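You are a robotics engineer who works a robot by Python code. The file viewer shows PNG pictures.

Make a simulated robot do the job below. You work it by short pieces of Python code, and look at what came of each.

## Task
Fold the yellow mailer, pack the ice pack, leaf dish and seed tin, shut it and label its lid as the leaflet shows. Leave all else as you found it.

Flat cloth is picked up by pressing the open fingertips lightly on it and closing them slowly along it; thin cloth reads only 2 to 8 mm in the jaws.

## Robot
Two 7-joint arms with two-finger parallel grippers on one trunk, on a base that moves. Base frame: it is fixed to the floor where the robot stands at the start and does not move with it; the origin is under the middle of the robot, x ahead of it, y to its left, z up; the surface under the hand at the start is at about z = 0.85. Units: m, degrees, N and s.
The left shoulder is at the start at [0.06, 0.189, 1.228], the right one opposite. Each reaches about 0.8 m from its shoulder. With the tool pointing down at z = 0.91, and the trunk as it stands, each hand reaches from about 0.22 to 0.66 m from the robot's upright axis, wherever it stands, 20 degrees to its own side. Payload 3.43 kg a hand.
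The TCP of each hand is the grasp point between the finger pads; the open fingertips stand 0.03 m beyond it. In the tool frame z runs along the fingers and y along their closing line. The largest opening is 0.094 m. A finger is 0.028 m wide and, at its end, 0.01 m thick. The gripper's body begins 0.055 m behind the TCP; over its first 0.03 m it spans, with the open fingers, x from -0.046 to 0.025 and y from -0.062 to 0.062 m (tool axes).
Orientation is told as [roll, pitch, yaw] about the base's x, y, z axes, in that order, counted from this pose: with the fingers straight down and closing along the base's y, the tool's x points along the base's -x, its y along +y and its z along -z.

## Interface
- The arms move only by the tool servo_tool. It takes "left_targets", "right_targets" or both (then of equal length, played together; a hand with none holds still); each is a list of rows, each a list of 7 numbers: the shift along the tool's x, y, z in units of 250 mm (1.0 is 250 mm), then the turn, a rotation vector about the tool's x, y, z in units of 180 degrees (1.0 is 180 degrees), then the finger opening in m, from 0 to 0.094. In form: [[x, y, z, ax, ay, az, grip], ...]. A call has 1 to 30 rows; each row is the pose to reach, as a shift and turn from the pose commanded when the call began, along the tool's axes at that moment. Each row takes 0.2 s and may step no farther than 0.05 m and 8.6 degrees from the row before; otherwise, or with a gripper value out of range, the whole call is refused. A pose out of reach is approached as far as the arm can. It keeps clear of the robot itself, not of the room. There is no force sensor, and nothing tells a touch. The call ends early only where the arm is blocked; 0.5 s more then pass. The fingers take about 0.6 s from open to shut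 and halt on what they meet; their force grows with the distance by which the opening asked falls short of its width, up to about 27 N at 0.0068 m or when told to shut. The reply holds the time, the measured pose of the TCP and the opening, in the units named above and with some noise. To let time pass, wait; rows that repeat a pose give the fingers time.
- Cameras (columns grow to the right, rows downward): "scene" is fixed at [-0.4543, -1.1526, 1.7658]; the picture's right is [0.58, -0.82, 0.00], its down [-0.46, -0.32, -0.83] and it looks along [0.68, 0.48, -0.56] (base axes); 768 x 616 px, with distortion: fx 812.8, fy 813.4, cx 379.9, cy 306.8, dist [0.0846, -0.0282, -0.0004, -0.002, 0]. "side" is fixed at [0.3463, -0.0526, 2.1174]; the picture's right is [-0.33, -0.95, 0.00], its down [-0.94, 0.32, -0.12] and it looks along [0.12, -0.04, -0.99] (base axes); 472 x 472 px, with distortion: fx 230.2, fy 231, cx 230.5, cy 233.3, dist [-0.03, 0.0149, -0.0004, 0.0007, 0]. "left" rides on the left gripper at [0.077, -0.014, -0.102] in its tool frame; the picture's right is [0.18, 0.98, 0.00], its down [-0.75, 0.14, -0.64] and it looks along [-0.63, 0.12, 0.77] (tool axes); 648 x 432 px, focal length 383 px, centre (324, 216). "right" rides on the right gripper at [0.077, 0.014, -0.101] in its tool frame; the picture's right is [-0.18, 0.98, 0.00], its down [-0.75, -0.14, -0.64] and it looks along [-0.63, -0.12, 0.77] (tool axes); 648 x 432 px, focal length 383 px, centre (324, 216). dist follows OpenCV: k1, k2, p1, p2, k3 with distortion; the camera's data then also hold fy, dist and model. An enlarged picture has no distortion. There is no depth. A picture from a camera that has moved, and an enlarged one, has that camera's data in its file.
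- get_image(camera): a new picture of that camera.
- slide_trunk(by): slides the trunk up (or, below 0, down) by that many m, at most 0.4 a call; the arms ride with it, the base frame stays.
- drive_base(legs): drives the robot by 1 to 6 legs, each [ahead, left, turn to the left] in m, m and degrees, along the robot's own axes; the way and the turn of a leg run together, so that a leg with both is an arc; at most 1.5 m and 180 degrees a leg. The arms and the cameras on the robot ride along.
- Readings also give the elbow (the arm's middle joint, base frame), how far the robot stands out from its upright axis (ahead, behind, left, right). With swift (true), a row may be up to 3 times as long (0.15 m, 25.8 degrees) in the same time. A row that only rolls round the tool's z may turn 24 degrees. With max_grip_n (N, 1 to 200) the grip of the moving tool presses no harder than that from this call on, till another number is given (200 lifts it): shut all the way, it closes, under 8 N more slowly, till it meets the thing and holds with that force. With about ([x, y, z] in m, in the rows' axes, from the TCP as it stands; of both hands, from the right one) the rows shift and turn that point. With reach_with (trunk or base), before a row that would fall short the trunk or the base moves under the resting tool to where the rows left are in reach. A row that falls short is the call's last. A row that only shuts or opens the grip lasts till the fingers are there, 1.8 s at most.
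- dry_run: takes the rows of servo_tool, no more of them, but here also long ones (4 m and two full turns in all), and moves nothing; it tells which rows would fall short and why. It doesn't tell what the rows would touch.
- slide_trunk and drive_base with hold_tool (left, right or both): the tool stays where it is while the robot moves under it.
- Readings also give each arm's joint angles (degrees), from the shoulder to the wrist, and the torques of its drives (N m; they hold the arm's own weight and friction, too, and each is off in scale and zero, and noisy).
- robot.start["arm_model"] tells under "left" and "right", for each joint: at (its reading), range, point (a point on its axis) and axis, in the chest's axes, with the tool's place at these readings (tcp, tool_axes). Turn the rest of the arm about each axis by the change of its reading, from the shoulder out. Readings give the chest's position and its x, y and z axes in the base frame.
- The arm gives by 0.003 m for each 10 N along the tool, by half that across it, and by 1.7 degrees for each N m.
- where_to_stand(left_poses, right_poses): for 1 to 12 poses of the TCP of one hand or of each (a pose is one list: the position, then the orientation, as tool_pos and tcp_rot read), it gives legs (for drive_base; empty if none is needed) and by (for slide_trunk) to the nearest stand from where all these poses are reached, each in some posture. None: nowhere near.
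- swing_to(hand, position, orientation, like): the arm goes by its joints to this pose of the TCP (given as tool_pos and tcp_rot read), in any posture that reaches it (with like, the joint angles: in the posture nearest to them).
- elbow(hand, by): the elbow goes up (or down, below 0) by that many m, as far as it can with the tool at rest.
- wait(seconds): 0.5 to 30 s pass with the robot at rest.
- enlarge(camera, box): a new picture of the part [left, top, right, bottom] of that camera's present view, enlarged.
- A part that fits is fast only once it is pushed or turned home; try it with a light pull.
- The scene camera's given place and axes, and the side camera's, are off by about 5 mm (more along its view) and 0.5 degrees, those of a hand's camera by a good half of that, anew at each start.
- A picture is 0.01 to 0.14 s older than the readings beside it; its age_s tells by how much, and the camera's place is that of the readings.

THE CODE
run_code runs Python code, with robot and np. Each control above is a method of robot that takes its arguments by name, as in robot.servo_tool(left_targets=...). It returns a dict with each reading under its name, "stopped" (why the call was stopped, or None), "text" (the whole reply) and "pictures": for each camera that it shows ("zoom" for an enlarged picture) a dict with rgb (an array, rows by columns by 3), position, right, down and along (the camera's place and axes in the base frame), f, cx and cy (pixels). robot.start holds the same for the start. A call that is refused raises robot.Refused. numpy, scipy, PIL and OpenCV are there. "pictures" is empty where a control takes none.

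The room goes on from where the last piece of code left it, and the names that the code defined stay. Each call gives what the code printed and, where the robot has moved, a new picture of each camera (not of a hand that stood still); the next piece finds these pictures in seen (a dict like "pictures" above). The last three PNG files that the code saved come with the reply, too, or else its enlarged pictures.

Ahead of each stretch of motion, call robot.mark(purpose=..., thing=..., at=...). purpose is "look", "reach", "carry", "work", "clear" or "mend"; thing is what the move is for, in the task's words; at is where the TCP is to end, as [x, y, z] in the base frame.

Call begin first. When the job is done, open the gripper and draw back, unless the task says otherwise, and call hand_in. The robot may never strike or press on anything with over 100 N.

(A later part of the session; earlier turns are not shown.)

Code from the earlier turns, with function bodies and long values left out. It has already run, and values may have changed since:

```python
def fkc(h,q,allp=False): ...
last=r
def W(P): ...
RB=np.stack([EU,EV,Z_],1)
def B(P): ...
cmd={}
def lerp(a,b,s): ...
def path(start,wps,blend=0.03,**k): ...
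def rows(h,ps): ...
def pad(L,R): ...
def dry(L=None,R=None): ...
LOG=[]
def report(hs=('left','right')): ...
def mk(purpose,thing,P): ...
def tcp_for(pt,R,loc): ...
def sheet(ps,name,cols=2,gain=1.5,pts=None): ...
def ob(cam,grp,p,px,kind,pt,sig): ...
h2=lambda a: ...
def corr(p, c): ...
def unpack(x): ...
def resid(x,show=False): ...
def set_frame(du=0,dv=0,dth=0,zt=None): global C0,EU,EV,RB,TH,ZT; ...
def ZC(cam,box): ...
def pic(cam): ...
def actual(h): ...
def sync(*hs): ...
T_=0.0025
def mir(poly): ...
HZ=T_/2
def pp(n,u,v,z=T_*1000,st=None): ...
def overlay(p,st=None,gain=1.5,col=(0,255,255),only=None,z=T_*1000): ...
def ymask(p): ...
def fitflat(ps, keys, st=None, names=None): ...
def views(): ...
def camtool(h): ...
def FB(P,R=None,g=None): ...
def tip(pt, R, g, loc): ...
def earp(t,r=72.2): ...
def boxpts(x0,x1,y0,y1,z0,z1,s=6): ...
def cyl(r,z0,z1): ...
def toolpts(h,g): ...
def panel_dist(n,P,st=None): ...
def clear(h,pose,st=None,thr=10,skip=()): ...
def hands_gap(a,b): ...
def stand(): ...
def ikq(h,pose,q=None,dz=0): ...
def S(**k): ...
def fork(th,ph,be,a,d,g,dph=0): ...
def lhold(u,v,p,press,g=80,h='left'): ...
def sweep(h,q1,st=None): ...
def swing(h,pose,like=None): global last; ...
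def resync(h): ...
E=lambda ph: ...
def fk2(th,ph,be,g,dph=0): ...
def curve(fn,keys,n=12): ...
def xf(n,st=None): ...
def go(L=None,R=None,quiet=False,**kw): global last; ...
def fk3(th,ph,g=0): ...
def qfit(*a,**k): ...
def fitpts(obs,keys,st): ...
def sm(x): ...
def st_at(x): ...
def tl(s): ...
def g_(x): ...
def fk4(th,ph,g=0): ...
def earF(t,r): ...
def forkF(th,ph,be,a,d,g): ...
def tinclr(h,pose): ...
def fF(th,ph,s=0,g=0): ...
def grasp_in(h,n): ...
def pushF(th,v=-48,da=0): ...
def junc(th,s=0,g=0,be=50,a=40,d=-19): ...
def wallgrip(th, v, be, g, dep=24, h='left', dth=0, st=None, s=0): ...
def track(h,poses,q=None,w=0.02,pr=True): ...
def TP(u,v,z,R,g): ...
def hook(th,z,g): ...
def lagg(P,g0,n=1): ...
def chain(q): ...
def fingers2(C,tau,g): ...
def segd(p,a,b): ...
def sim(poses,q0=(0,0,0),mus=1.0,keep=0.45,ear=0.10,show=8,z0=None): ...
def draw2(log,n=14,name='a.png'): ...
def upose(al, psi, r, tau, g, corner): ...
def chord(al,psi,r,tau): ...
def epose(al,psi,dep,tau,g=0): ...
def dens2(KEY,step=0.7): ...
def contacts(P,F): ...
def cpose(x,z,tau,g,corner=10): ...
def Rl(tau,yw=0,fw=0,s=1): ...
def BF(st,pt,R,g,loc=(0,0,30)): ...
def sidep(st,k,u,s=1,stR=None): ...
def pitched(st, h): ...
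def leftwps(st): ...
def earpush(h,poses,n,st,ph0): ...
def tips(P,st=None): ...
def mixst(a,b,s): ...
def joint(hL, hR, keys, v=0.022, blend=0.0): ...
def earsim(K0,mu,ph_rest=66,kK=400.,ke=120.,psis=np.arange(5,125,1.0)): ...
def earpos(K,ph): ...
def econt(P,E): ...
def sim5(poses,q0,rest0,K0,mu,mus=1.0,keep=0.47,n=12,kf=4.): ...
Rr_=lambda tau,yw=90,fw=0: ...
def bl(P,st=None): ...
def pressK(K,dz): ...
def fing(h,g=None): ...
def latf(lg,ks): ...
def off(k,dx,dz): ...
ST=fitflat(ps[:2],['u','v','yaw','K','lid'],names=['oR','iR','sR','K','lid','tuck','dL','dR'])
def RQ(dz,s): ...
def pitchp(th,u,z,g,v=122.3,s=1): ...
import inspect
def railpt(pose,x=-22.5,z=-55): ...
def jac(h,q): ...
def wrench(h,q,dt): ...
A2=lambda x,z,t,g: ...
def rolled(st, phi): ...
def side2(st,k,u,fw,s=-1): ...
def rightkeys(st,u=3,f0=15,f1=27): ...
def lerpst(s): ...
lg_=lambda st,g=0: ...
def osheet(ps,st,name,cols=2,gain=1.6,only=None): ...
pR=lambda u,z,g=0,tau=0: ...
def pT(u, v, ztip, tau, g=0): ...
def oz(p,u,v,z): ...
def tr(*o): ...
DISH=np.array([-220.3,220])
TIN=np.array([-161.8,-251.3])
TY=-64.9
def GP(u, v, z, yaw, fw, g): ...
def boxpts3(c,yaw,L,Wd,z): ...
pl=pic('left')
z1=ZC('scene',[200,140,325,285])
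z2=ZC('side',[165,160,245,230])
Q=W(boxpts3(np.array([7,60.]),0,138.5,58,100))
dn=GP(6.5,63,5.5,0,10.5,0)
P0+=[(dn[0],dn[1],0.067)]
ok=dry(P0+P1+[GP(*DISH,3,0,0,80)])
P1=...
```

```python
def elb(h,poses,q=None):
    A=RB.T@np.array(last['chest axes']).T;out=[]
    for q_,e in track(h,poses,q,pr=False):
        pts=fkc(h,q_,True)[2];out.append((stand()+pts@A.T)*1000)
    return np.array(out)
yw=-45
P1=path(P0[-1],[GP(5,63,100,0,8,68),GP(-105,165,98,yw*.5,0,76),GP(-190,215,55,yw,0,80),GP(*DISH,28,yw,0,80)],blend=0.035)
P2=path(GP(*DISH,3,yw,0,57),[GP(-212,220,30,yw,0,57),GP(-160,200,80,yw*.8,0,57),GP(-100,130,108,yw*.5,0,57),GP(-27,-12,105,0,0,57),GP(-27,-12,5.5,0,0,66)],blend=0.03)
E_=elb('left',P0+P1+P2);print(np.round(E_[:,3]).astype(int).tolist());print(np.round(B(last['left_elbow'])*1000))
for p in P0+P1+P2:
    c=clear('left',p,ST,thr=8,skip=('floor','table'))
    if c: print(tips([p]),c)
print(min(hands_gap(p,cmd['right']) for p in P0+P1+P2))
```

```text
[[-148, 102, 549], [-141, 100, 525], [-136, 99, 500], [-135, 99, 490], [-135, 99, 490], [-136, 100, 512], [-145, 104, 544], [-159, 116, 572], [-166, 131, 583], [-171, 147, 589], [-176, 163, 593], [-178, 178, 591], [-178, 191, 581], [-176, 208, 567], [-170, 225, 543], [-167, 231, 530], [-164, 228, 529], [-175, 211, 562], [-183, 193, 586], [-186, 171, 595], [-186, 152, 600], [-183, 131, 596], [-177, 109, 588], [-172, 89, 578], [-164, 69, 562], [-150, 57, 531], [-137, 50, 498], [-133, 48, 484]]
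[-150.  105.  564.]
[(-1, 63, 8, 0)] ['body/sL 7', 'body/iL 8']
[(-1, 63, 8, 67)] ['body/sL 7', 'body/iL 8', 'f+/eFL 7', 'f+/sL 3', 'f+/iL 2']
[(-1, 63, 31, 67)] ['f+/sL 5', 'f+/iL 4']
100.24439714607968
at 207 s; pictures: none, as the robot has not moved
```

```python
dn=GP(6.5,62,5.5,0,10.5,0)
P0=path('left',[dn],v=0.03);P0+=[(dn[0],dn[1],0.066)]
P1=path(P0[-1],[GP(5,62,100,0,8,66),GP(-105,165,98,yw*.5,0,76),GP(-190,215,55,yw,0,80),GP(*DISH,28,yw,0,80)],blend=0.035)
go(P0)
mk('reach','leaf dish',GP(*DISH,3,yw,0,80)[0])
go(P1)
pl=pic('left');print(np.round(actual('left')*1000,1))
z1=ZC('scene',[200,140,325,285]);z2=ZC('side',[165,160,245,230])
Q=W(np.array([np.r_[DISH+28.5*np.array([np.cos(a),np.sin(a)]),15.5] for a in np.arange(8)*np.pi/4])/1000)
sheet([pl,z1,z2],'o.png',pts=[Q,None,None])
```

```text
t 208.6 chest [-436.1   -2.   389.7]
left cmd [ 3.2 62.  37.5] err [ 1.5 -0.1  1.2] rot [-0.   0.   0.1] gap 0.0654 q [-20.1, 38.0, 47.8, 78.4, -32.1, 6.8, 51.6] tq [-0.02, -14.7, -8.66, -3.18, -0.11, -0.05, -0.2]
t 211.2 chest [-435.2   -0.8  393.6]
left cmd [-220.3  220.    58. ] err [-0.4  1.4  1.9] rot [-0.1 -0.1 -0.3] gap 0.0798 q [11.9, 25.4, 55.4, 121.8, -0.2, -22.7, -57.2] tq [-0.82, -9.54, -5.28, 1.07, -0.1, 0.09, -0.24]
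[-221.9  220.7   60.5]
at 211 s; pictures: scene, left, side, o.png
```

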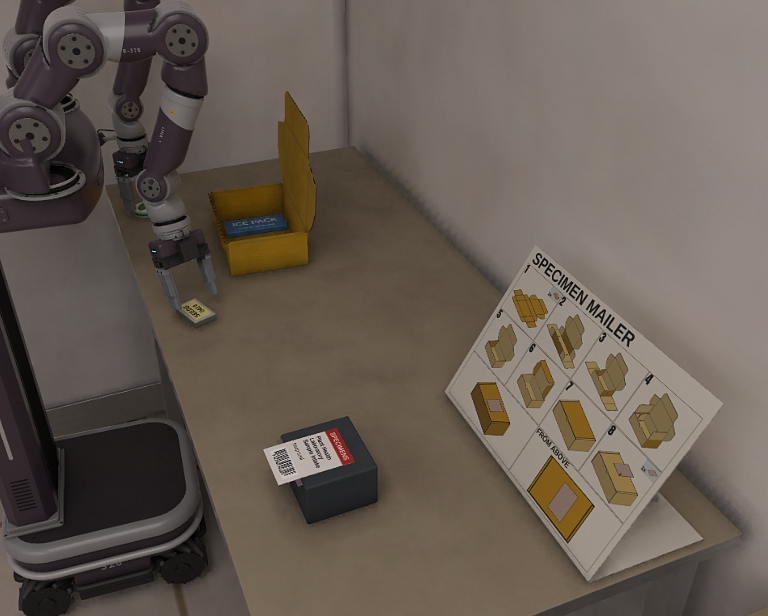

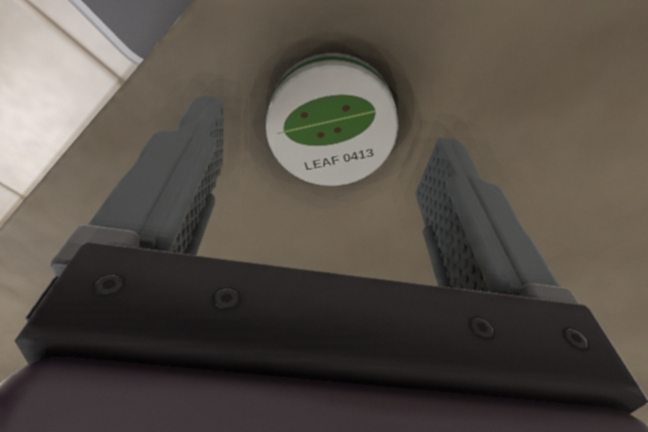

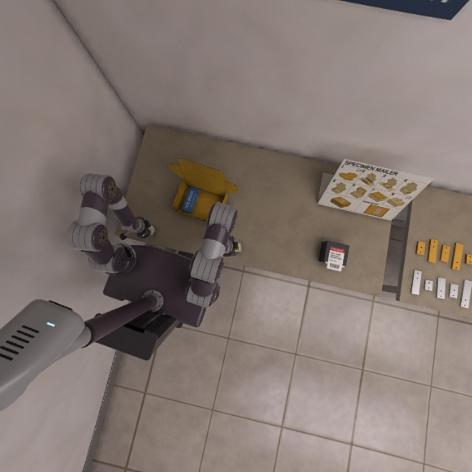

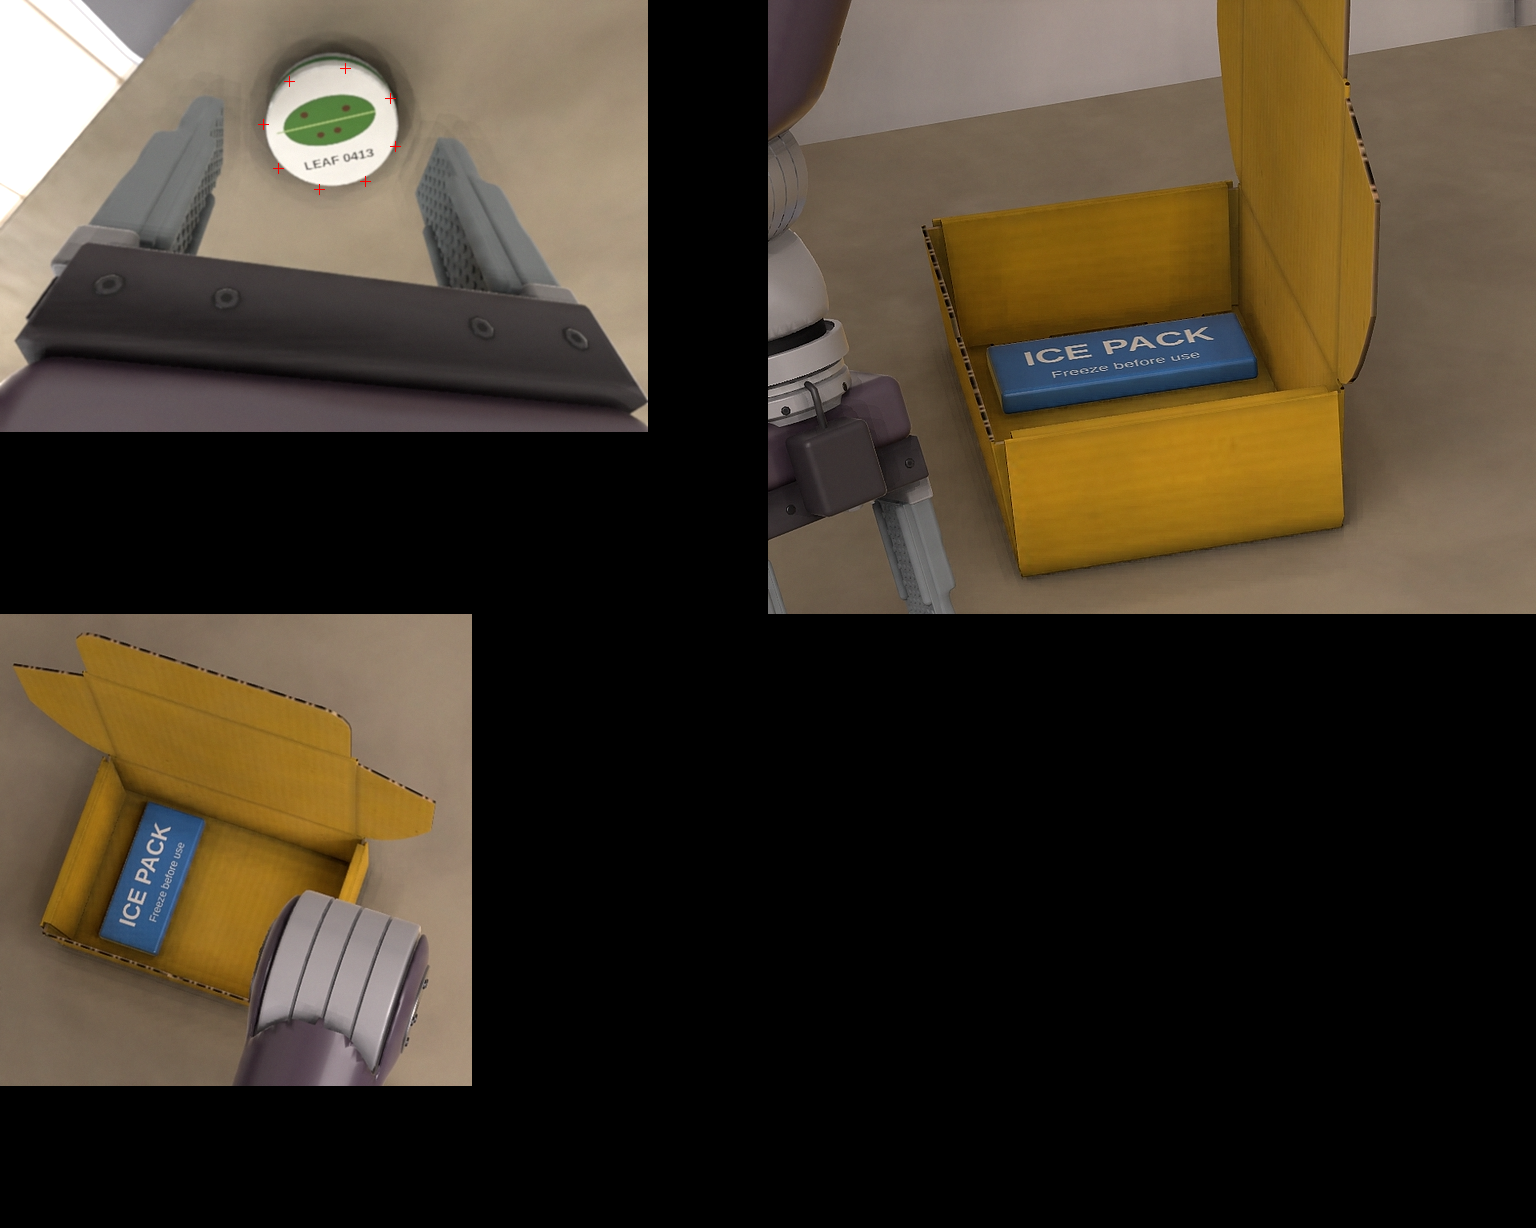

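```python
c=np.array([oz(z2,*q,17) for q in [(146,188),(204,206),(155,339),(100,323)]]);print(c)
PLb=path('left',[GP(*(DISH+[0,0.5]),2,yw,0,72)],v=0.02);PLb+=[(PLb[-1][0],PLb[-1][1],0.0)]
PRb=path('right',[GP(*(TIN+[-1.5,-0.5]),3,TY,18,62)],v=0.02,N=len(PLb)-1);PRb+=[(PRb[-1][0],PRb[-1][1],0.0)]
mk('reach','leaf dish',PLb[-1][0])
go(PLb,PRb,max_grip_n=12)
pl=pic('left');pr=pic('right');sheet([pl,pr],'o.png')
```

```text
[[ 79.8  91.8  17. ]
 [ 80.6  33.8  17. ]
 [-55.   34.5  17. ]
 [-56.9  88.5  17. ]]
t 213.2 chest [-435.    -0.9  393.6]
left cmd [-220.3  220.5   32. ] err [3.7 1.7 2.4] rot [-0.1  0.2 -0.4] gap 0.0545 q [11.9, 31.1, 56.9, 116.0, -0.1, -23.7, -57.3] tq [0.51, -9.35, -3.93, 1.23, -0.18, 0.17, -0.3]
right cmd [-165.7 -246.8   35.7] err [ 2.2  0.8 -0.9] rot [ 0.1  0.2 -0.1] gap 0.0475 q [-0.1, 43.1, 41.6, 120.6, 28.2, -36.2, 41.0] tq [0.19, -9.58, -5.22, 1.9, -0.06, -0.17, 0.09]
at 213 s; pictures: scene, right, left, side, o.png
```

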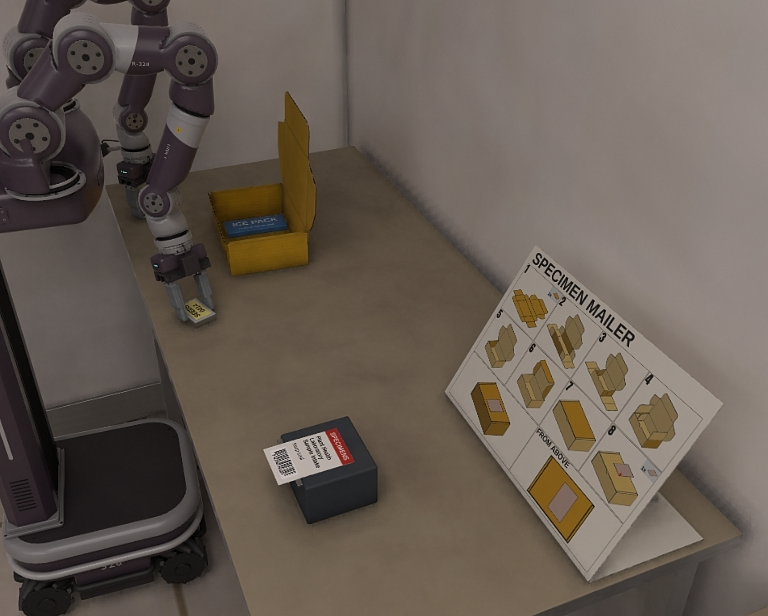

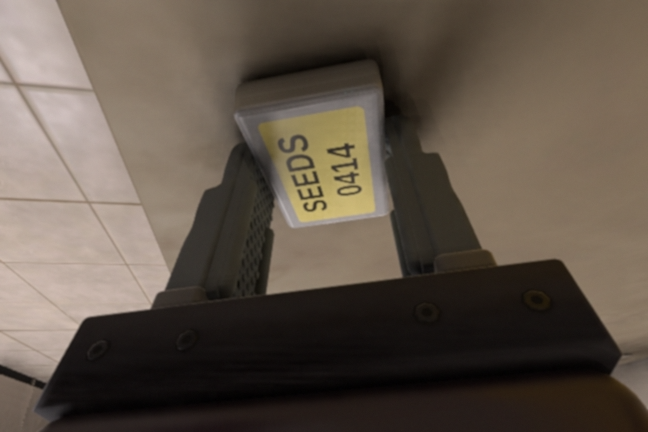

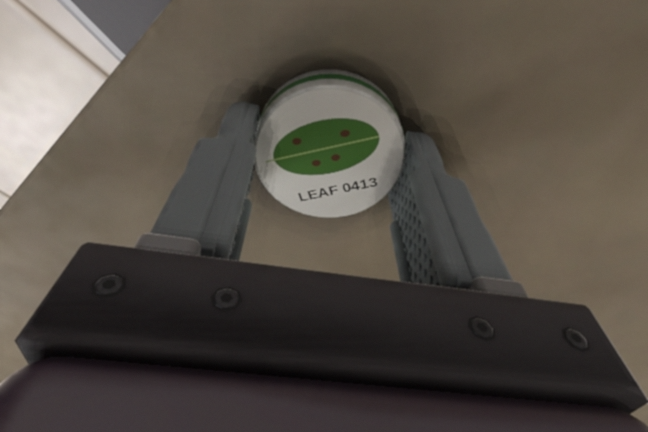

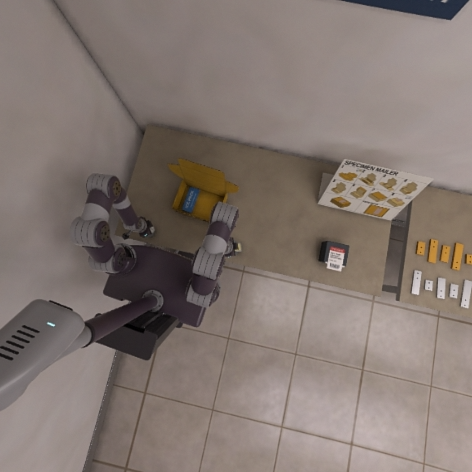

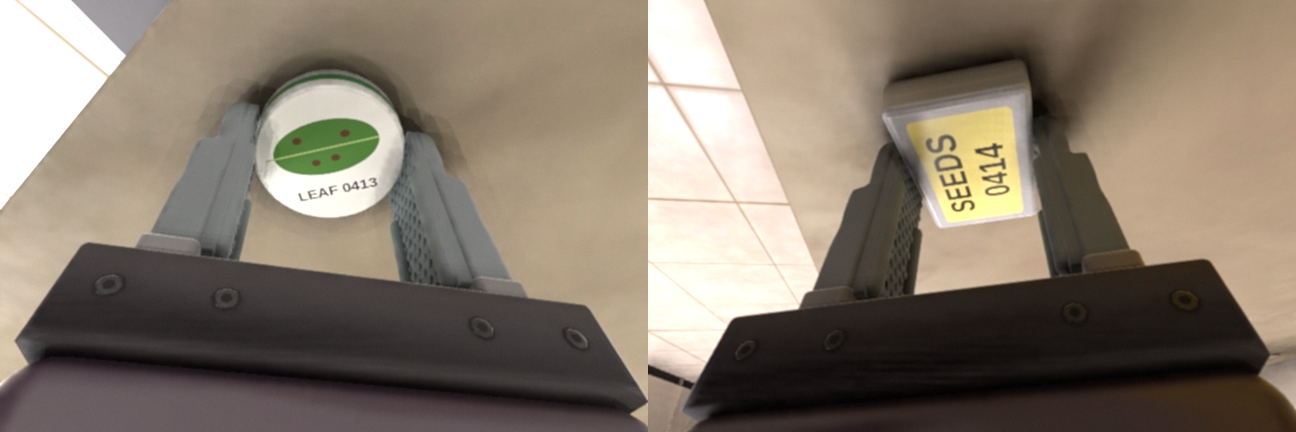

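```python
P2=path('left',[GP(-212,220,30,yw,0,0),GP(-160,200,80,yw*.8,0,0),GP(-100,130,108,yw*.5,0,0),GP(-26,-13,105,0,0,0),GP(-26,-13,6,0,0,0)],blend=0.035,v=0.038)
P2+=[(P2[-1][0],P2[-1][1],0.064)]
print(tips(P2),min(hands_gap(p,cmd['right']) for p in P2))
assert dry(P2)
mk('carry','leaf dish',P2[-1][0])
go(P2)
pl=pic('left');z1=ZC('scene',[200,140,325,285]);z2=ZC('side',[165,160,245,230])
sheet([pl,z1,z2],'o.png')
```

```text
[(-222, 220, 23, 0), (-200, 212, 51, 0), (-174, 199, 74, 0), (-149, 177, 89, 0), (-126, 150, 100, 0), (-105, 120, 106, 0), (-88, 88, 107, 0), (-71, 55, 106, 0), (-54, 22, 106, 0), (-38, -7, 93, 0), (-36, -13, 58, 0), (-36, -13, 21, 0), (-36, -13, 6, 0), (-36, -13, 6, 64)] 101.60440338367842
dry 14 rows: every row is in reach
t 216.3 chest [-435.    -1.7  394.9]
left cmd [-26. -13.  36.] err [ 3.4 -0.   1. ] rot [ 0.1  0.4 -0. ] gap 0.0643 q [-29.8, 52.9, 25.6, 83.3, 0.3, 18.6, 29.4] tq [-0.04, -16.54, -8.02, -2.83, -0.13, 0.03, -0.24]
at 216 s; pictures: scene, left, side, o.png
```

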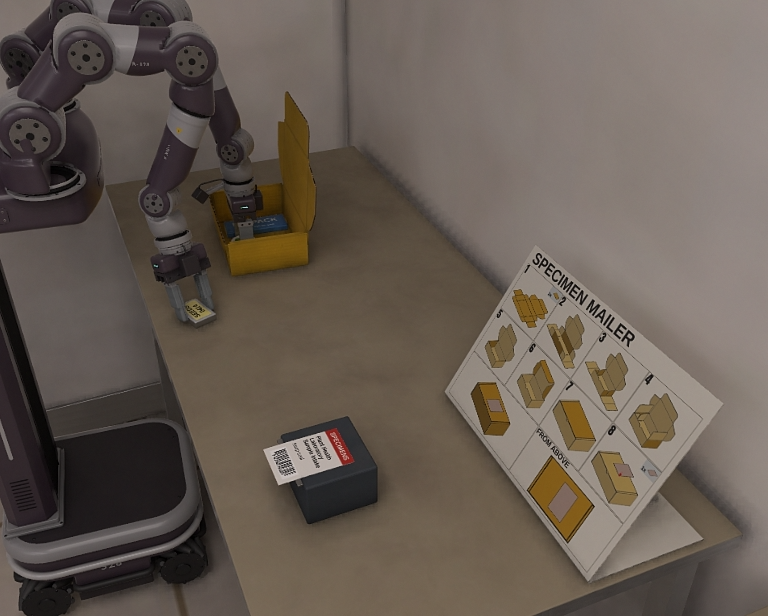

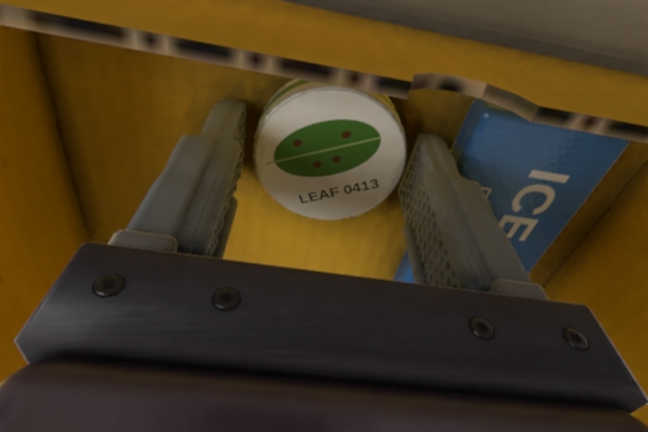

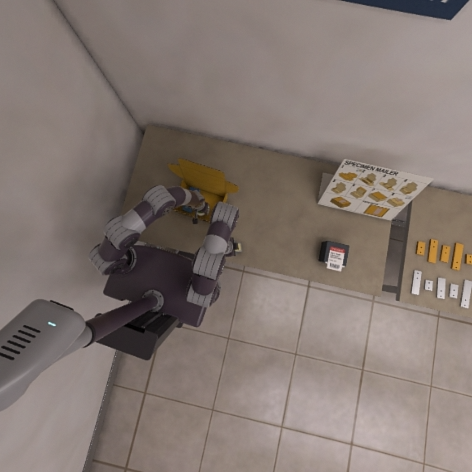

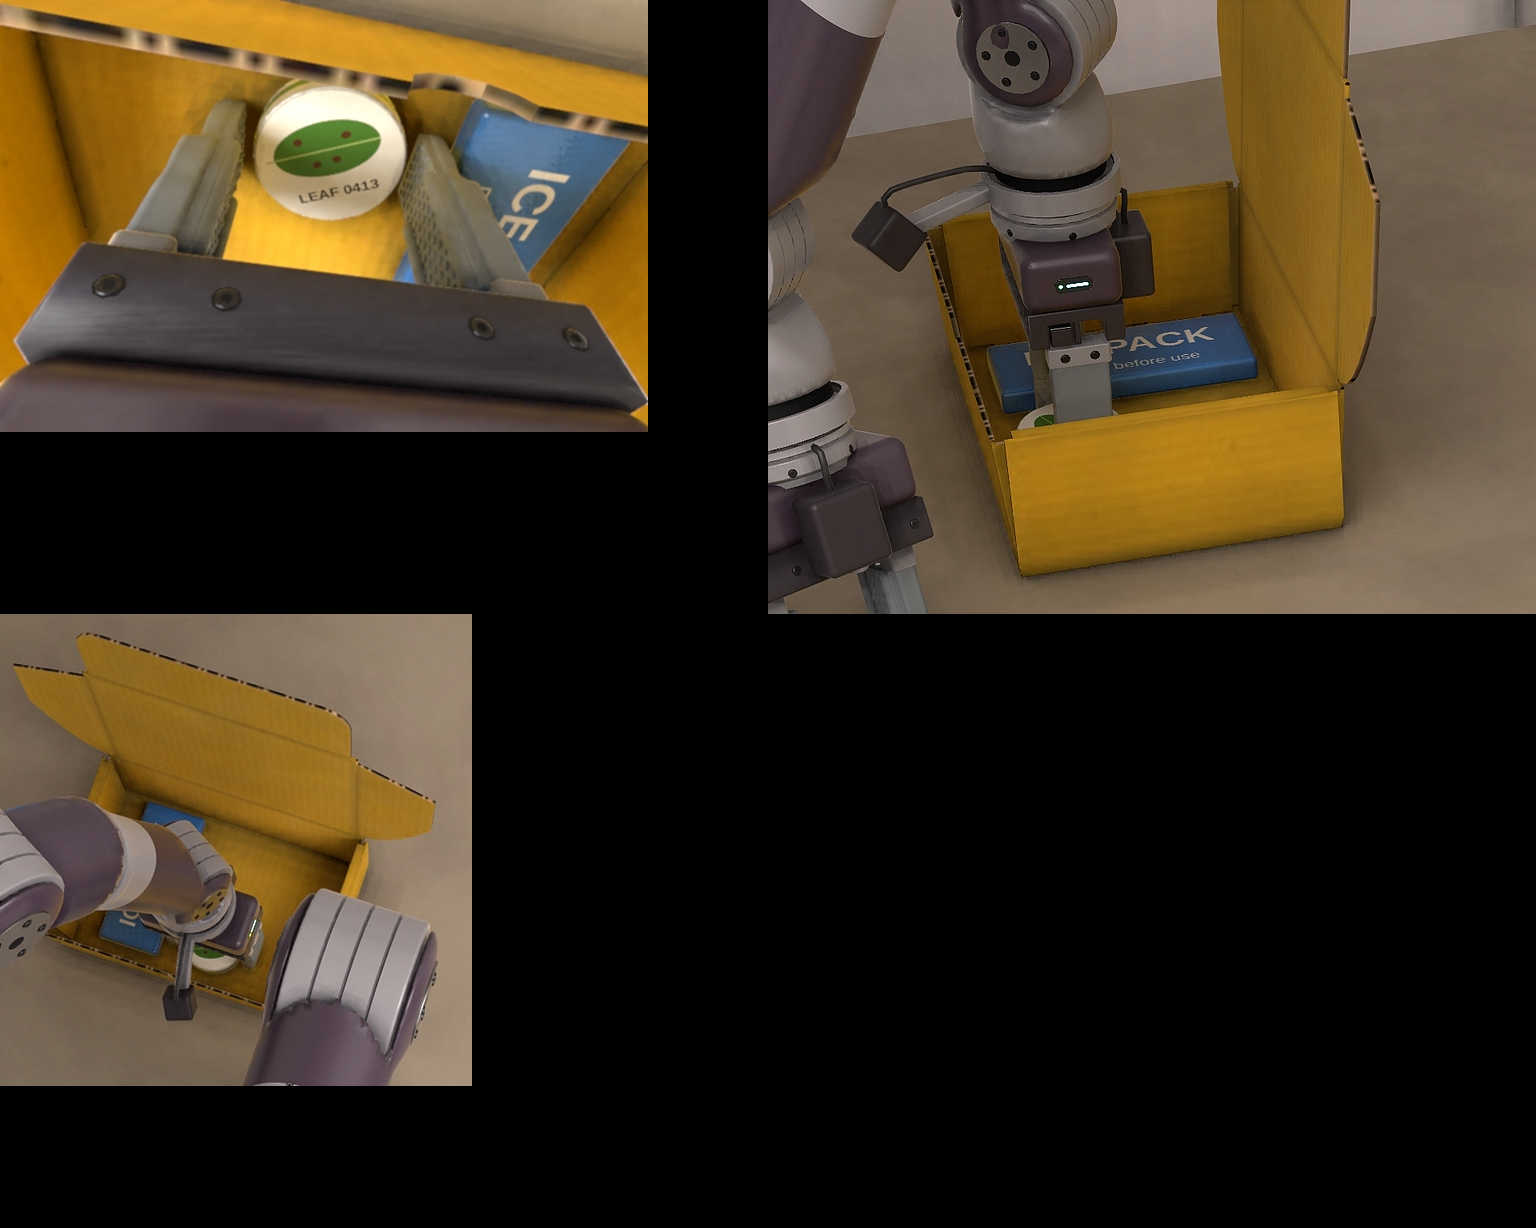

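```python
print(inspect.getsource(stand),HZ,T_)
def flapp(st,s,r=114,d=50,dl=10,g=0,back=0):
    n='dL' if s>0 else 'dR';Rn,t=xf(n,st);a=np.radians(dl)
    z=np.array([-np.cos(a),-s*np.sin(a),0]);x=np.array([-np.sin(a),s*np.cos(a),0]);y=np.cross(z,x)
    R=Rn@np.c_[x,y,z];tipp=Rn@np.array([158.2+r,s*(114.5+d),1.25])/1000+t
    return (tipp-R[:,2]*(0.03+back/1000),R,g/1000)
def lidst(beta,phi):
    K=86.3+2.7*np.clip((phi-8)/20,0,1);return S(dL=beta,dR=beta,K=K,lid=phi+90-K)
SEQ=[lidst(b,-4.6) for b in (0,20,40,60,80)]+[lidst(94,p) for p in (-2,5,12,20,28,36,45)]
def trackb(h,poses,q,dchest=(0,0,0),w=0.02):
    d=np.array(dchest)/1000;return track(h,[(p[0]-d,p[1],p[2]) for p in poses],q,w,pr=False)
for dl in (0,10):
  for dch in ((0,0,0),(0,0,120),(-60,0,120)):
    P=[flapp(s_,1,dl=dl) for s_ in SEQ]
    o=trackb('left',P,[0,50,20,80,0,40,-90],dch)
    print('dl',dl,dch,'err',[round(e) for q,e in o])
    for i in (0,5,7,8,9,10,11): print('     ',i,np.round(o[i][0]).astype(int))
for dl in (0,10):
    print(dl,[clear('left',flapp(s_,1,dl=dl),s_,thr=8,skip=('dL',)) for s_ in SEQ])
```

```text
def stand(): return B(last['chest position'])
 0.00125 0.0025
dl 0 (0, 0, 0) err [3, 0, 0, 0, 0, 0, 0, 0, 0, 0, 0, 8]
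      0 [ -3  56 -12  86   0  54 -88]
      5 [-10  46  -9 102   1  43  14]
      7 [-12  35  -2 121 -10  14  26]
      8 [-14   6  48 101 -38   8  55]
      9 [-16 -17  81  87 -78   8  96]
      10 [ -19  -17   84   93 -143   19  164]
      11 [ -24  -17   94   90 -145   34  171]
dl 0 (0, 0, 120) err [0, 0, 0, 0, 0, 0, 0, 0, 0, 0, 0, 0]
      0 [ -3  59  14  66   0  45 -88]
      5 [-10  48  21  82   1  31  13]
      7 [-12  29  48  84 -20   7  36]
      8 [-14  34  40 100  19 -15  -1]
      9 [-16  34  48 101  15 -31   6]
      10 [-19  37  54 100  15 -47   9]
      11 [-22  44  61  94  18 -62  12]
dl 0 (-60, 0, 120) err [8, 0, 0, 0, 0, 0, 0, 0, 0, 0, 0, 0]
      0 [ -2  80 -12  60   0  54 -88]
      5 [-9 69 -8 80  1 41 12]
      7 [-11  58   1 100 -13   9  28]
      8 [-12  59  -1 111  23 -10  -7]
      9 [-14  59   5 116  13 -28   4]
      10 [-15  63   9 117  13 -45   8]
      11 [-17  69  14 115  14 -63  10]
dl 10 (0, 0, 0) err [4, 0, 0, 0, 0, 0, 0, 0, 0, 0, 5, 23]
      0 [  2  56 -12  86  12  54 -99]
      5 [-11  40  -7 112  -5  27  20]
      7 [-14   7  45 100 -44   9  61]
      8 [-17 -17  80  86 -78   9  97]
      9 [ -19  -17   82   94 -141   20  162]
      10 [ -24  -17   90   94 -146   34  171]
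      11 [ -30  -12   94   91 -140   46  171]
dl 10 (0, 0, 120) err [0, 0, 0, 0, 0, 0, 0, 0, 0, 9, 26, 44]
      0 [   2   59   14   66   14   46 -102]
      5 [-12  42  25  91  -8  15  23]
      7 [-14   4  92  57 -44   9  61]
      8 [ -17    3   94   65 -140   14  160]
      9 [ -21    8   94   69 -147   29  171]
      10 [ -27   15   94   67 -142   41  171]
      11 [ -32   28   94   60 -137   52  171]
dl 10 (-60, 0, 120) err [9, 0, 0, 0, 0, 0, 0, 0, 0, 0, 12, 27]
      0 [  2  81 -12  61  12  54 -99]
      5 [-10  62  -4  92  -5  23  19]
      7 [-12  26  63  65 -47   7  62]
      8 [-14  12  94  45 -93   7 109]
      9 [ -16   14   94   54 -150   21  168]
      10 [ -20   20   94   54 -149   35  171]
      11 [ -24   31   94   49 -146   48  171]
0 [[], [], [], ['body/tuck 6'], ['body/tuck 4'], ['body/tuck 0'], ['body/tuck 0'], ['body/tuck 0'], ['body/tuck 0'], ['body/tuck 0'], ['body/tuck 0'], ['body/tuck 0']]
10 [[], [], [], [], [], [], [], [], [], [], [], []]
at 216 s; pictures: none, as the robot has not moved
```

```python
SEQ=[lidst(b,-4.6) for b in (0,20,40,60,80)]+[lidst(94,p) for p in (-2,5,12,20,28,36,43)]
for dl in (25,32):
  for dch in ((0,0,60),(0,0,150),(-50,0,150)):
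    P=[flapp(s_,1,dl=dl,d=49) for s_ in SEQ]
    o=trackb('left',P,[10,50,20,80,140,-50,100],dch);o2=trackb('left',P,[10,50,20,80,140,-50,-160],dch)
    if sum(e for q,e in o2)<sum(e for q,e in o): o=o2
    print('dl',dl,dch,'err',[round(e) for q,e in o])
    for i in (0,2,4,5,7,9,11): print('     ',i,np.round(o[i][0]).astype(int))
```

```text
dl 25 (0, 0, 60) err [2, 0, 0, 0, 0, 0, 0, 0, 0, 0, 0, 0]
      0 [   8   66  -11   83   30   54 -118]
      2 [   6   50   -5  109   55   25 -105]
      4 [ -8  31  23 106  94   2 -96]
      5 [-14  19  43  95  95  -7 -79]
      7 [-18 -13  94  74  50 -16 -30]
      9 [-24   0  94  83  27 -51   1]
      11 [-31  26  94  73  31 -79  10]
dl 25 (0, 0, 150) err [0, 0, 0, 0, 0, 0, 0, 0, 0, 0, 0, 0]
      0 [   8   72    5   67   32   50 -121]
      2 [   6   51   22   88   68   22 -119]
      4 [  -8   27   61   72  107    2 -109]
      5 [-14  18  79  58 110  -7 -94]
      7 [-18  12  94  61  30 -25 -10]
      9 [-24  28  94  63  25 -57   5]
      11 [-31  53  93  47  31 -79  10]
dl 25 (-50, 0, 150) err [12, 0, 0, 0, 0, 0, 0, 0, 0, 0, 0, 0]
      0 [   7   85  -12   61   30   54 -115]
      2 [   5   68   -4   90   54   25 -103]
      4 [ -7  47  28  84  94   2 -97]
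      5 [-12  38  49  71  96  -6 -81]
      7 [-15  18  94  45  40 -17 -23]
      9 [-20  30  94  51  23 -49   0]
      11 [-24  53  93  38  25 -71   5]
dl 32 (0, 0, 60) err [11, 0, 0, 0, 0, 0, 0, 0, 0, 0, 0, 0]
      0 [  11   67  -12   86   38   54 -126]
      2 [   9   50   -4  112   75   27 -128]
      4 [  -8    8   62   85  140    3 -141]
      5 [ -15  -10   94   60  128  -12 -112]
      7 [-20 -10  94  78  35 -28 -14]
      9 [-27   8  94  82  28 -63   4]
      11 [-34  35  94  67  34 -88  12]
dl 32 (0, 0, 150) err [2, 0, 0, 0, 0, 0, 0, 0, 0, 0, 0, 0]
      0 [  11   81  -11   74   39   54 -128]
      2 [   9   61    4  102   91   26 -146]
      4 [  -8   17   79   63  163    7 -165]
      5 [-15  11  94  50  73 -10 -56]
      7 [-20  15  94  63  27 -37  -4]
      9 [-27  35  94  59  27 -67   7]
      11 [-34  62  91  40  35 -86  11]
dl 32 (-50, 0, 150) err [20, 0, 0, 0, 0, 0, 0, 0, 0, 0, 0, 0]
      0 [  10   86  -12   64   37   54 -123]
      2 [   8   68   -2   92   74   27 -125]
      4 [  -7   30   64   61  140    4 -143]
      5 [ -13   20   94   31  127  -11 -112]
      7 [-17  20  94  48  30 -28 -11]
      9 [-21  36  94  48  24 -59   2]
      11 [-26  62  90  32  27 -79   5]
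at 216 s; pictures: none, as the robot has not moved
```

```python
for dl in (25,32):
  for dch in ((0,0,0),(0,0,80),(0,0,150),(-50,0,80)):
    P=[flapp(s_,1,dl=dl,d=49) for s_ in SEQ]
    o=trackb('left',P[::-1],[-25,45,30,110,20,-75,5],dch)[::-1]
    print('dl',dl,dch,'err',[round(e) for q,e in o])
    for i in (0,2,4,5,7,9,11): print('     ',i,np.round(o[i][0]).astype(int))
```

```text
dl 25 (0, 0, 0) err [13, 0, 0, 0, 0, 0, 0, 0, 0, 0, 0, 0]
      0 [   8   57  -12   90   30   54 -116]
      2 [  6  45 -10 113  43  30 -92]
      4 [ -8  39 -11 126  16   6 -18]
      5 [-14  37  -8 127 106  -7 -90]
      7 [-18  25  18 129  25 -30  -4]
      9 [-24  31  33 131  23 -67  10]
      11 [-31  46  46 120  31 -95  20]
dl 25 (0, 0, 80) err [0, 0, 0, 0, 0, 0, 0, 0, 0, 0, 0, 0]
      0 [   8   72  -16   84 -149  -53   61]
      2 [   6   57  -11  112 -120  -23   69]
      4 [ -8  47  -1 120 -15  -6  13]
      5 [-14  42   8 116  38 -11 -21]
      7 [-18  38  25 121  19 -41   4]
      9 [-24  48  38 118  22 -74  13]
      11 [-31  63  46 104  31 -96  21]
dl 25 (0, 0, 150) err [0, 0, 0, 0, 0, 0, 0, 0, 0, 0, 0, 0]
      0 [   8   80  -13   77 -148  -50   58]
      2 [   6   65   -5  105 -105  -21   53]
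      4 [ -8  52  13 107  -7 -12   5]
      5 [-14  51  16 107  24 -17  -7]
      7 [-18  52  27 112  17 -47   7]
      9 [-25  63  37 106  21 -77  14]
      11 [-31  79  42  91  31 -95  20]
dl 25 (-50, 0, 80) err [18, 0, 0, 0, 0, 0, 0, 0, 0, 0, 0, 0]
      0 [   7   74  -12   71   29   54 -114]
      2 [  5  62 -11  98  45  29 -94]
      4 [ -7  56 -11 112  39   3 -41]
      5 [-12  53  -6 112  74  -7 -59]
      7 [-15  42  21 113  20 -33  -1]
      9 [-20  49  32 113  19 -66   8]
      11 [-24  63  40 102  24 -91  14]
dl 32 (0, 0, 0) err [0, 0, 0, 0, 0, 0, 0, 0, 0, 0, 0, 0]
      0 [  11   64  -16   85 -146  -64   60]
      2 [   9   45  -11  117 -119  -30   68]
      4 [ -8  34  -3 128 -16  -7  14]
      5 [-15  30   5 125  46 -13 -28]
      7 [-20  25  23 130  23 -42   0]
      9 [-27  35  38 128  26 -79  12]
      11 [ -34   51   49  114   35 -102   22]
dl 32 (0, 0, 80) err [0, 0, 0, 0, 0, 0, 0, 0, 0, 0, 0, 0]
      0 [  11   71  -11   79 -143  -58   55]
      2 [   9   53   -3  111 -101  -27   47]
      4 [ -8  39  14 116  -6 -17   4]
      5 [-15  39  17 116  26 -23  -7]
      7 [-20  40  29 121  20 -53   6]
      9 [-27  52  41 115  25 -84  15]
      11 [ -34   69   47   99   35 -103   22]
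dl 32 (0, 0, 150) err [0, 0, 0, 0, 0, 0, 0, 0, 0, 0, 0, 0]
      0 [  11   81   -9   72 -142  -55   52]
      2 [  9  62   2 103 -88 -26  33]
      4 [ -8  50  18 109  -5 -25   2]
      5 [-15  50  20 109  20 -29  -1]
      7 [-20  54  30 111  18 -58   8]
      9 [-27  68  39 103  25 -86  16]
      11 [ -34   85   41   86   35 -101   21]
dl 32 (-50, 0, 80) err [0, 0, 0, 0, 0, 0, 0, 0, 0, 0, 0, 0]
      0 [  10   83  -16   59 -147  -68   64]
      2 [   8   61   -9  101 -116  -29   65]
      4 [ -7  48   4 110 -13 -10  11]
      5 [-13  45  11 108  34 -16 -18]
      7 [-17  43  24 113  19 -45   2]
      9 [-21  53  35 110  21 -77  10]
      11 [-26  68  41  97  27 -98  15]
at 216 s; pictures: none, as the robot has not moved
```

```python
DZ=0.115
def sh(P,d): return [(p[0]+np.array(d),p[1],p[2]) for p in P]
fp=lambda st,s,g=0,back=0:flapp(st,s,r=116,d=44,dl=32,g=g,back=back)
l1=sh([cmd['left']],[0,0,DZ])[0];r1=sh([cmd['right']],[0,0,DZ])[0]
SL0=lidst(0,-4.5)
PL=path(l1,[GP(-48,45,130,-22,20,55),GP(-10,185,215,-50,36,40),fp(SL0,1,34,62),fp(SL0,1,32,36)],blend=0.04)
PR=path(r1,[GP(-70,-175,112,-35,18,0),GP(40,-63,108,0,18,0),GP(44,-63,5.5,0,18,0)],blend=0.04,v=0.038,N=len(PL))
print(len(PL),len(PR),min(hands_gap(a,b) for a,b in zip(PL,PR)))
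for p in PL:
    c=clear('left',p,SL0,thr=12);
    if c: print('L',tips([p]),c)
for p in PR:
    c=clear('right',p,SL0,thr=8,skip=('floor','table'));
    if c: print('R',tips([p]),c)
PA=[fp(SL0,1,30)]+[fp(s_,1) for s_ in SEQ]
dry(sh(PL+PA,[0,0,-DZ]));track('left',sh(PL,[0,0,-DZ]))
PR2=path(PR[-1],[GP(35,-63,105,0,20,55),GP(-5,-185,215,50,36,40),fp(SL0,-1,34,62),fp(SL0,-1,32,36)],blend=0.04)
dry(R=sh(PR[1::2]+PR2[::2]+[fp(s_,-1) for s_ in SEQ],[0,0,-DZ]));track('right',sh(PR+PR2,[0,0,-DZ])[::2]);
```

```text
15 15 100.03570695603649
R [(38, -63, 10, 0)] ['body/sR 5', 'body/iR 5']
dry 28 rows: every row is in reach
[-29  50  28  87  -4  12  30] 0.0
[-28  39  46  83 -19   5  39] 0.0
[-27  42  37  97  12  -9   0] 0.1
[-24  38  41 101   1 -18   3] 0.0
[-17  35  43 105 -10 -26   0] 0.0
[ -7  33  42 109 -24 -29  -1] 0.0
[  3  32  39 111 -41 -32  -1] 0.0
[ 13  34  33 113 -60 -33   2] 0.0
[ 17  37  25 111 -80 -33  12] 0.0
[ 18  42  17 107 -99 -35  25] 0.0
[  17   47   11  101 -115  -38   37] 0.0
[  16   53    7   93 -129  -44   46] 0.0
[  15   59    3   83 -138  -52   52] 0.0
[  14   66   -1   72 -145  -61   55] 0.0
[  13   67   -1   72 -144  -59   55] 0.0
dry 27 rows: right hand would fall short: row 5, 6, 7, 8, 9 (row 5: the arm would meet the other arm; short by 0.01 m and 2.0 degrees; another posture of the arm reaches the last pose; with reach_with the robot looks for a place from which the rows are in reach)
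[ -2  44  41 120  28 -36  39] 0.0
[ -8  45  37 117  29 -32  31] 0.0
[-12  47  33 114  29 -29  22] 0.0
[-15  50  28 109  30 -24  12] 0.0
[-18  54  23 104  31 -19   1] 0.0
[-20  60  16  97  32 -13 -10] 0.0
[-20  70  16  88  29 -13 -10] 0.0
[-20  78  15  81  29 -13  -9] 0.0
[-20  65  18  93  27 -15  -7] 0.0
[-13  52  21 107  -2 -23   3] 0.0
[ -1  46  21 115 -27 -31   1] 0.0
[ 12  44  17 120 -55 -34   1] 0.0
[ 18  48   7 115 -92 -34  19] 0.0
[  16   56   -1   99 -126  -43   45] 0.0
[  14   69   -8   76 -145  -60   55] 0.0
at 216 s; pictures: scene, side
```

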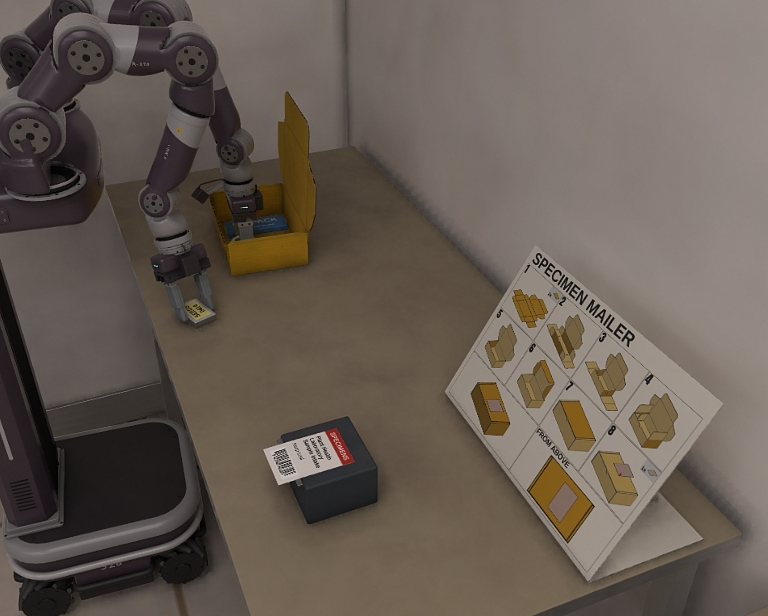

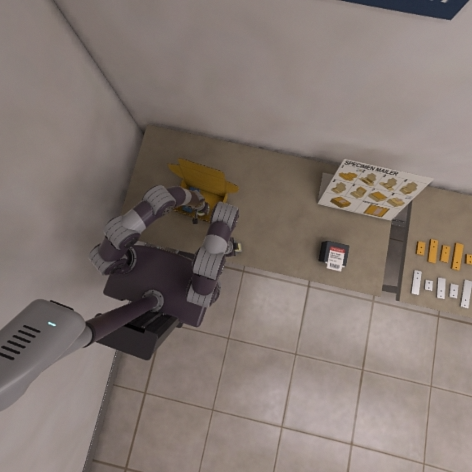

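```python
z0=stand()[2]
mk('carry','seed tin',GP(41,-61,5.5,0,18,0)[0])
last=robot.slide_trunk(by=DZ);LOG.append(last)
print(last['stopped'],last['t'],np.round(stand()*1000,1),round((stand()[2]-z0)*1000,1))
for h in ('left','right'): cmd[h]=sh([cmd[h]],[0,0,DZ])[0]
report()
PL=path('left',[GP(-48,45,130,-22,20,55),GP(-10,185,215,-50,36,40),fp(SL0,1,34,62),fp(SL0,1,32,36)],blend=0.04)
PR=path('right',[GP(-70,-175,112,-35,18,0),GP(37,-61,108,0,18,0),GP(41,-61,5.5,0,18,0)],blend=0.04,v=0.038,N=len(PL))
PR+=[(PR[-1][0],PR[-1][1],0.057)]
if dry(PL,PR):
    go(PL,PR)
    z1=ZC('scene',[200,140,325,285]);z2=ZC('side',[165,160,245,230]);pr=pic('right');pl=pic('left')
    sheet([z1,z2],'o.png')
```

```text
None 218.2 [-434.8   -2.   508.2] 113.3
left cmd [-26. -13. 151.] err [ 4.1 -0.3 -2.2] rot [ 0.1  0.4 -0. ] gap 0.0643 q [-29.9, 53.8, 23.7, 84.6, 0.3, 18.1, 29.5] tq [-0.3, -16.53, -8.01, -2.62, -0.18, 0.02, -0.15]
right cmd [-165.7 -246.8  150.7] err [ 3.3 -0.2 -3.2] rot [-0.   0.3 -0.2] gap 0.0475 q [-0.1, 43.4, 41.2, 120.9, 28.1, -36.4, 41.1] tq [0.64, -10.51, -4.77, 2.2, -0.17, -0.24, 0.1]
dry 16 rows: every row is in reach
t 223.1 chest [-433.3   -0.2  505.9]
left cmd [108.1 193.6 250.4] err [ 0.6 -0.7  0.3] rot [-0.   0.1 -0.2] gap 0.0316 q [12.5, 55.9, 23.3, 55.5, -145.4, -62.2, 57.5] tq [-0.79, -18.58, -9.78, -4.23, 0.38, -0.29, -0.22]
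right cmd [ 35.4 -61.   38.2] err [ 2.7  1.1 -0.4] rot [0.2 0.3 0.1] gap 0.0573 q [-20.1, 76.7, 16.6, 81.1, 27.9, -12.7, -7.8] tq [0.25, -15.36, -7.72, -1.53, -0.2, -0.25, 0.04]
at 223 s; pictures: scene, right, left, side, o.png
```

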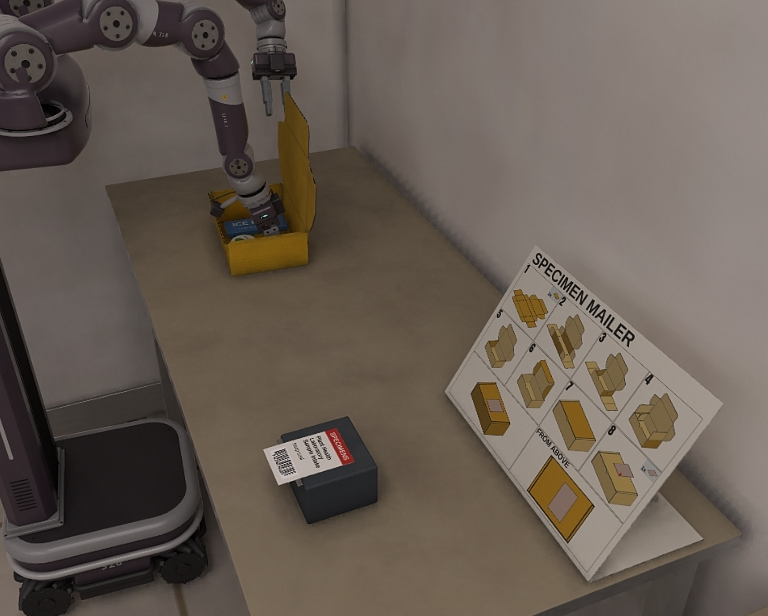

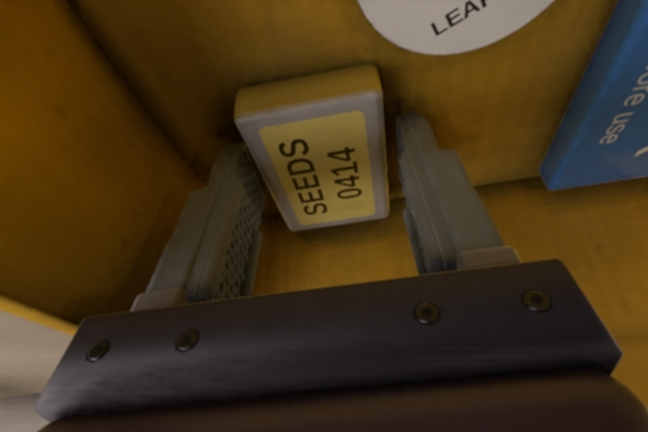

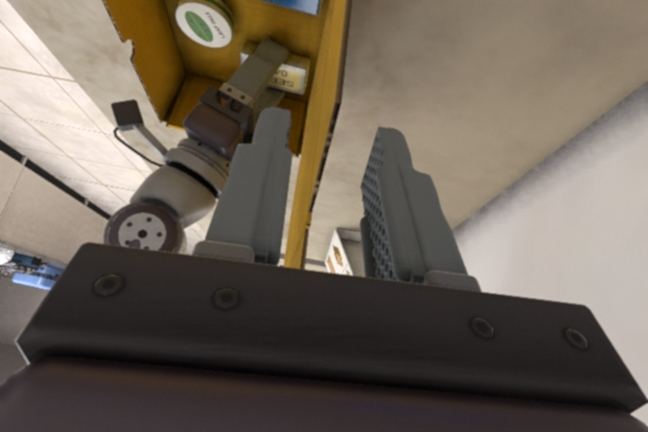

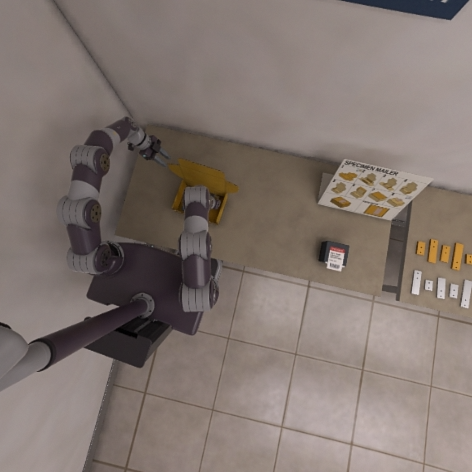

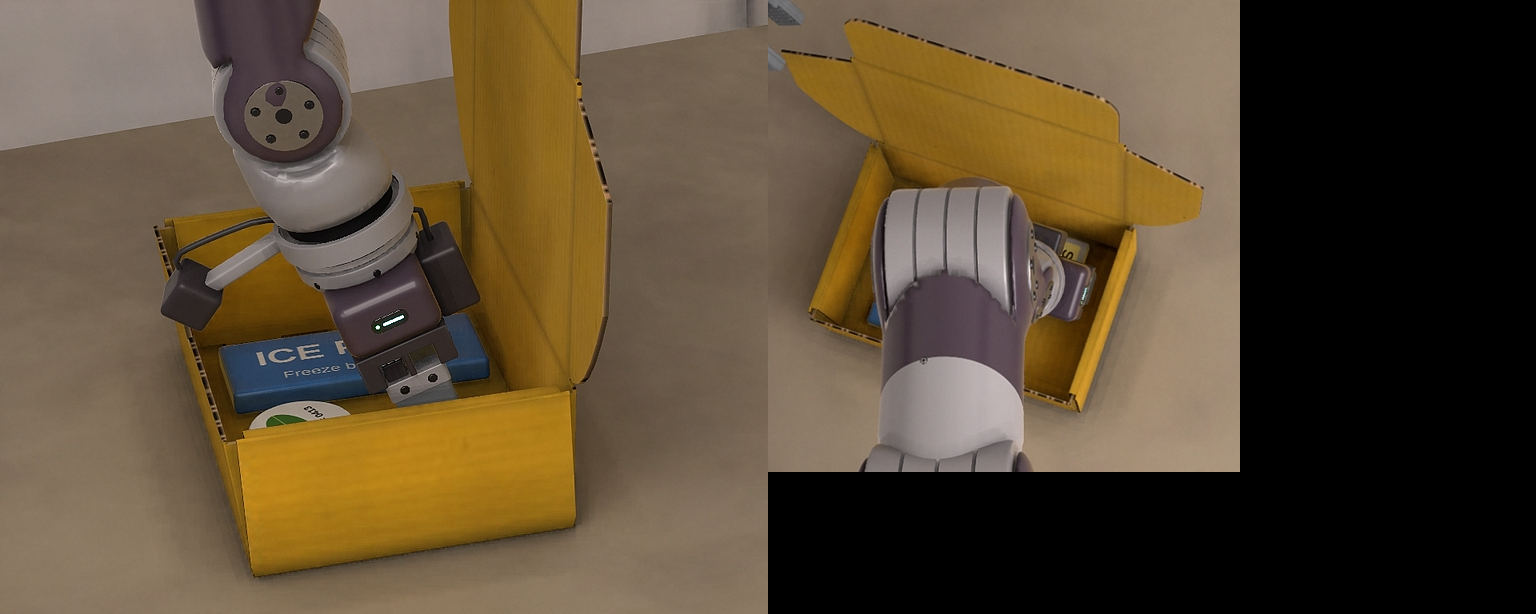

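```python
PR2=path('right',[GP(35,-61,105,0,20,55),GP(-5,-185,215,50,36,40),fp(SL0,-1,34,62),fp(SL0,-1,32,36)],blend=0.04)
for p in PR2:
    c=clear('right',p,SL0,thr=8,skip=('floor','table'));
    if c: print('R',tips([p]),c)
assert dry(R=PR2)
mk('reach','mailer lid: dust flaps',fp(SL0,-1)[0])
go(R=PR2,max_grip_n=200)
za=ZC('scene',[170,70,380,300]);zb=ZC('side',[150,130,275,245]);pl=pic('left');pr=pic('right')
osheet([za,zb,pl,pr],SL0,'o.png',only=['dL','dR','tuck','lid','K'])
zt=ZC('left',[140,20,340,150]);zu=ZC('right',[310,0,510,130]);sheet([zt,zu],'o2.png',gain=2)
```

```text
dry 15 rows: every row is in reach
t 227.5 chest [-433.7   -1.8  507. ]
right cmd [ 108.8 -193.3  250.4] err [ 0.9 -3.6 -1.3] rot [-0.1  0.3 -0.2] gap 0.0321 q [13.2, 69.2, -6.2, 75.7, -144.3, -59.1, 54.9] tq [0.69, -18.11, -9.22, -3.42, 0.27, -0.32, 0.04]
at 227 s; pictures: scene, right, side, o.png, o2.png
```

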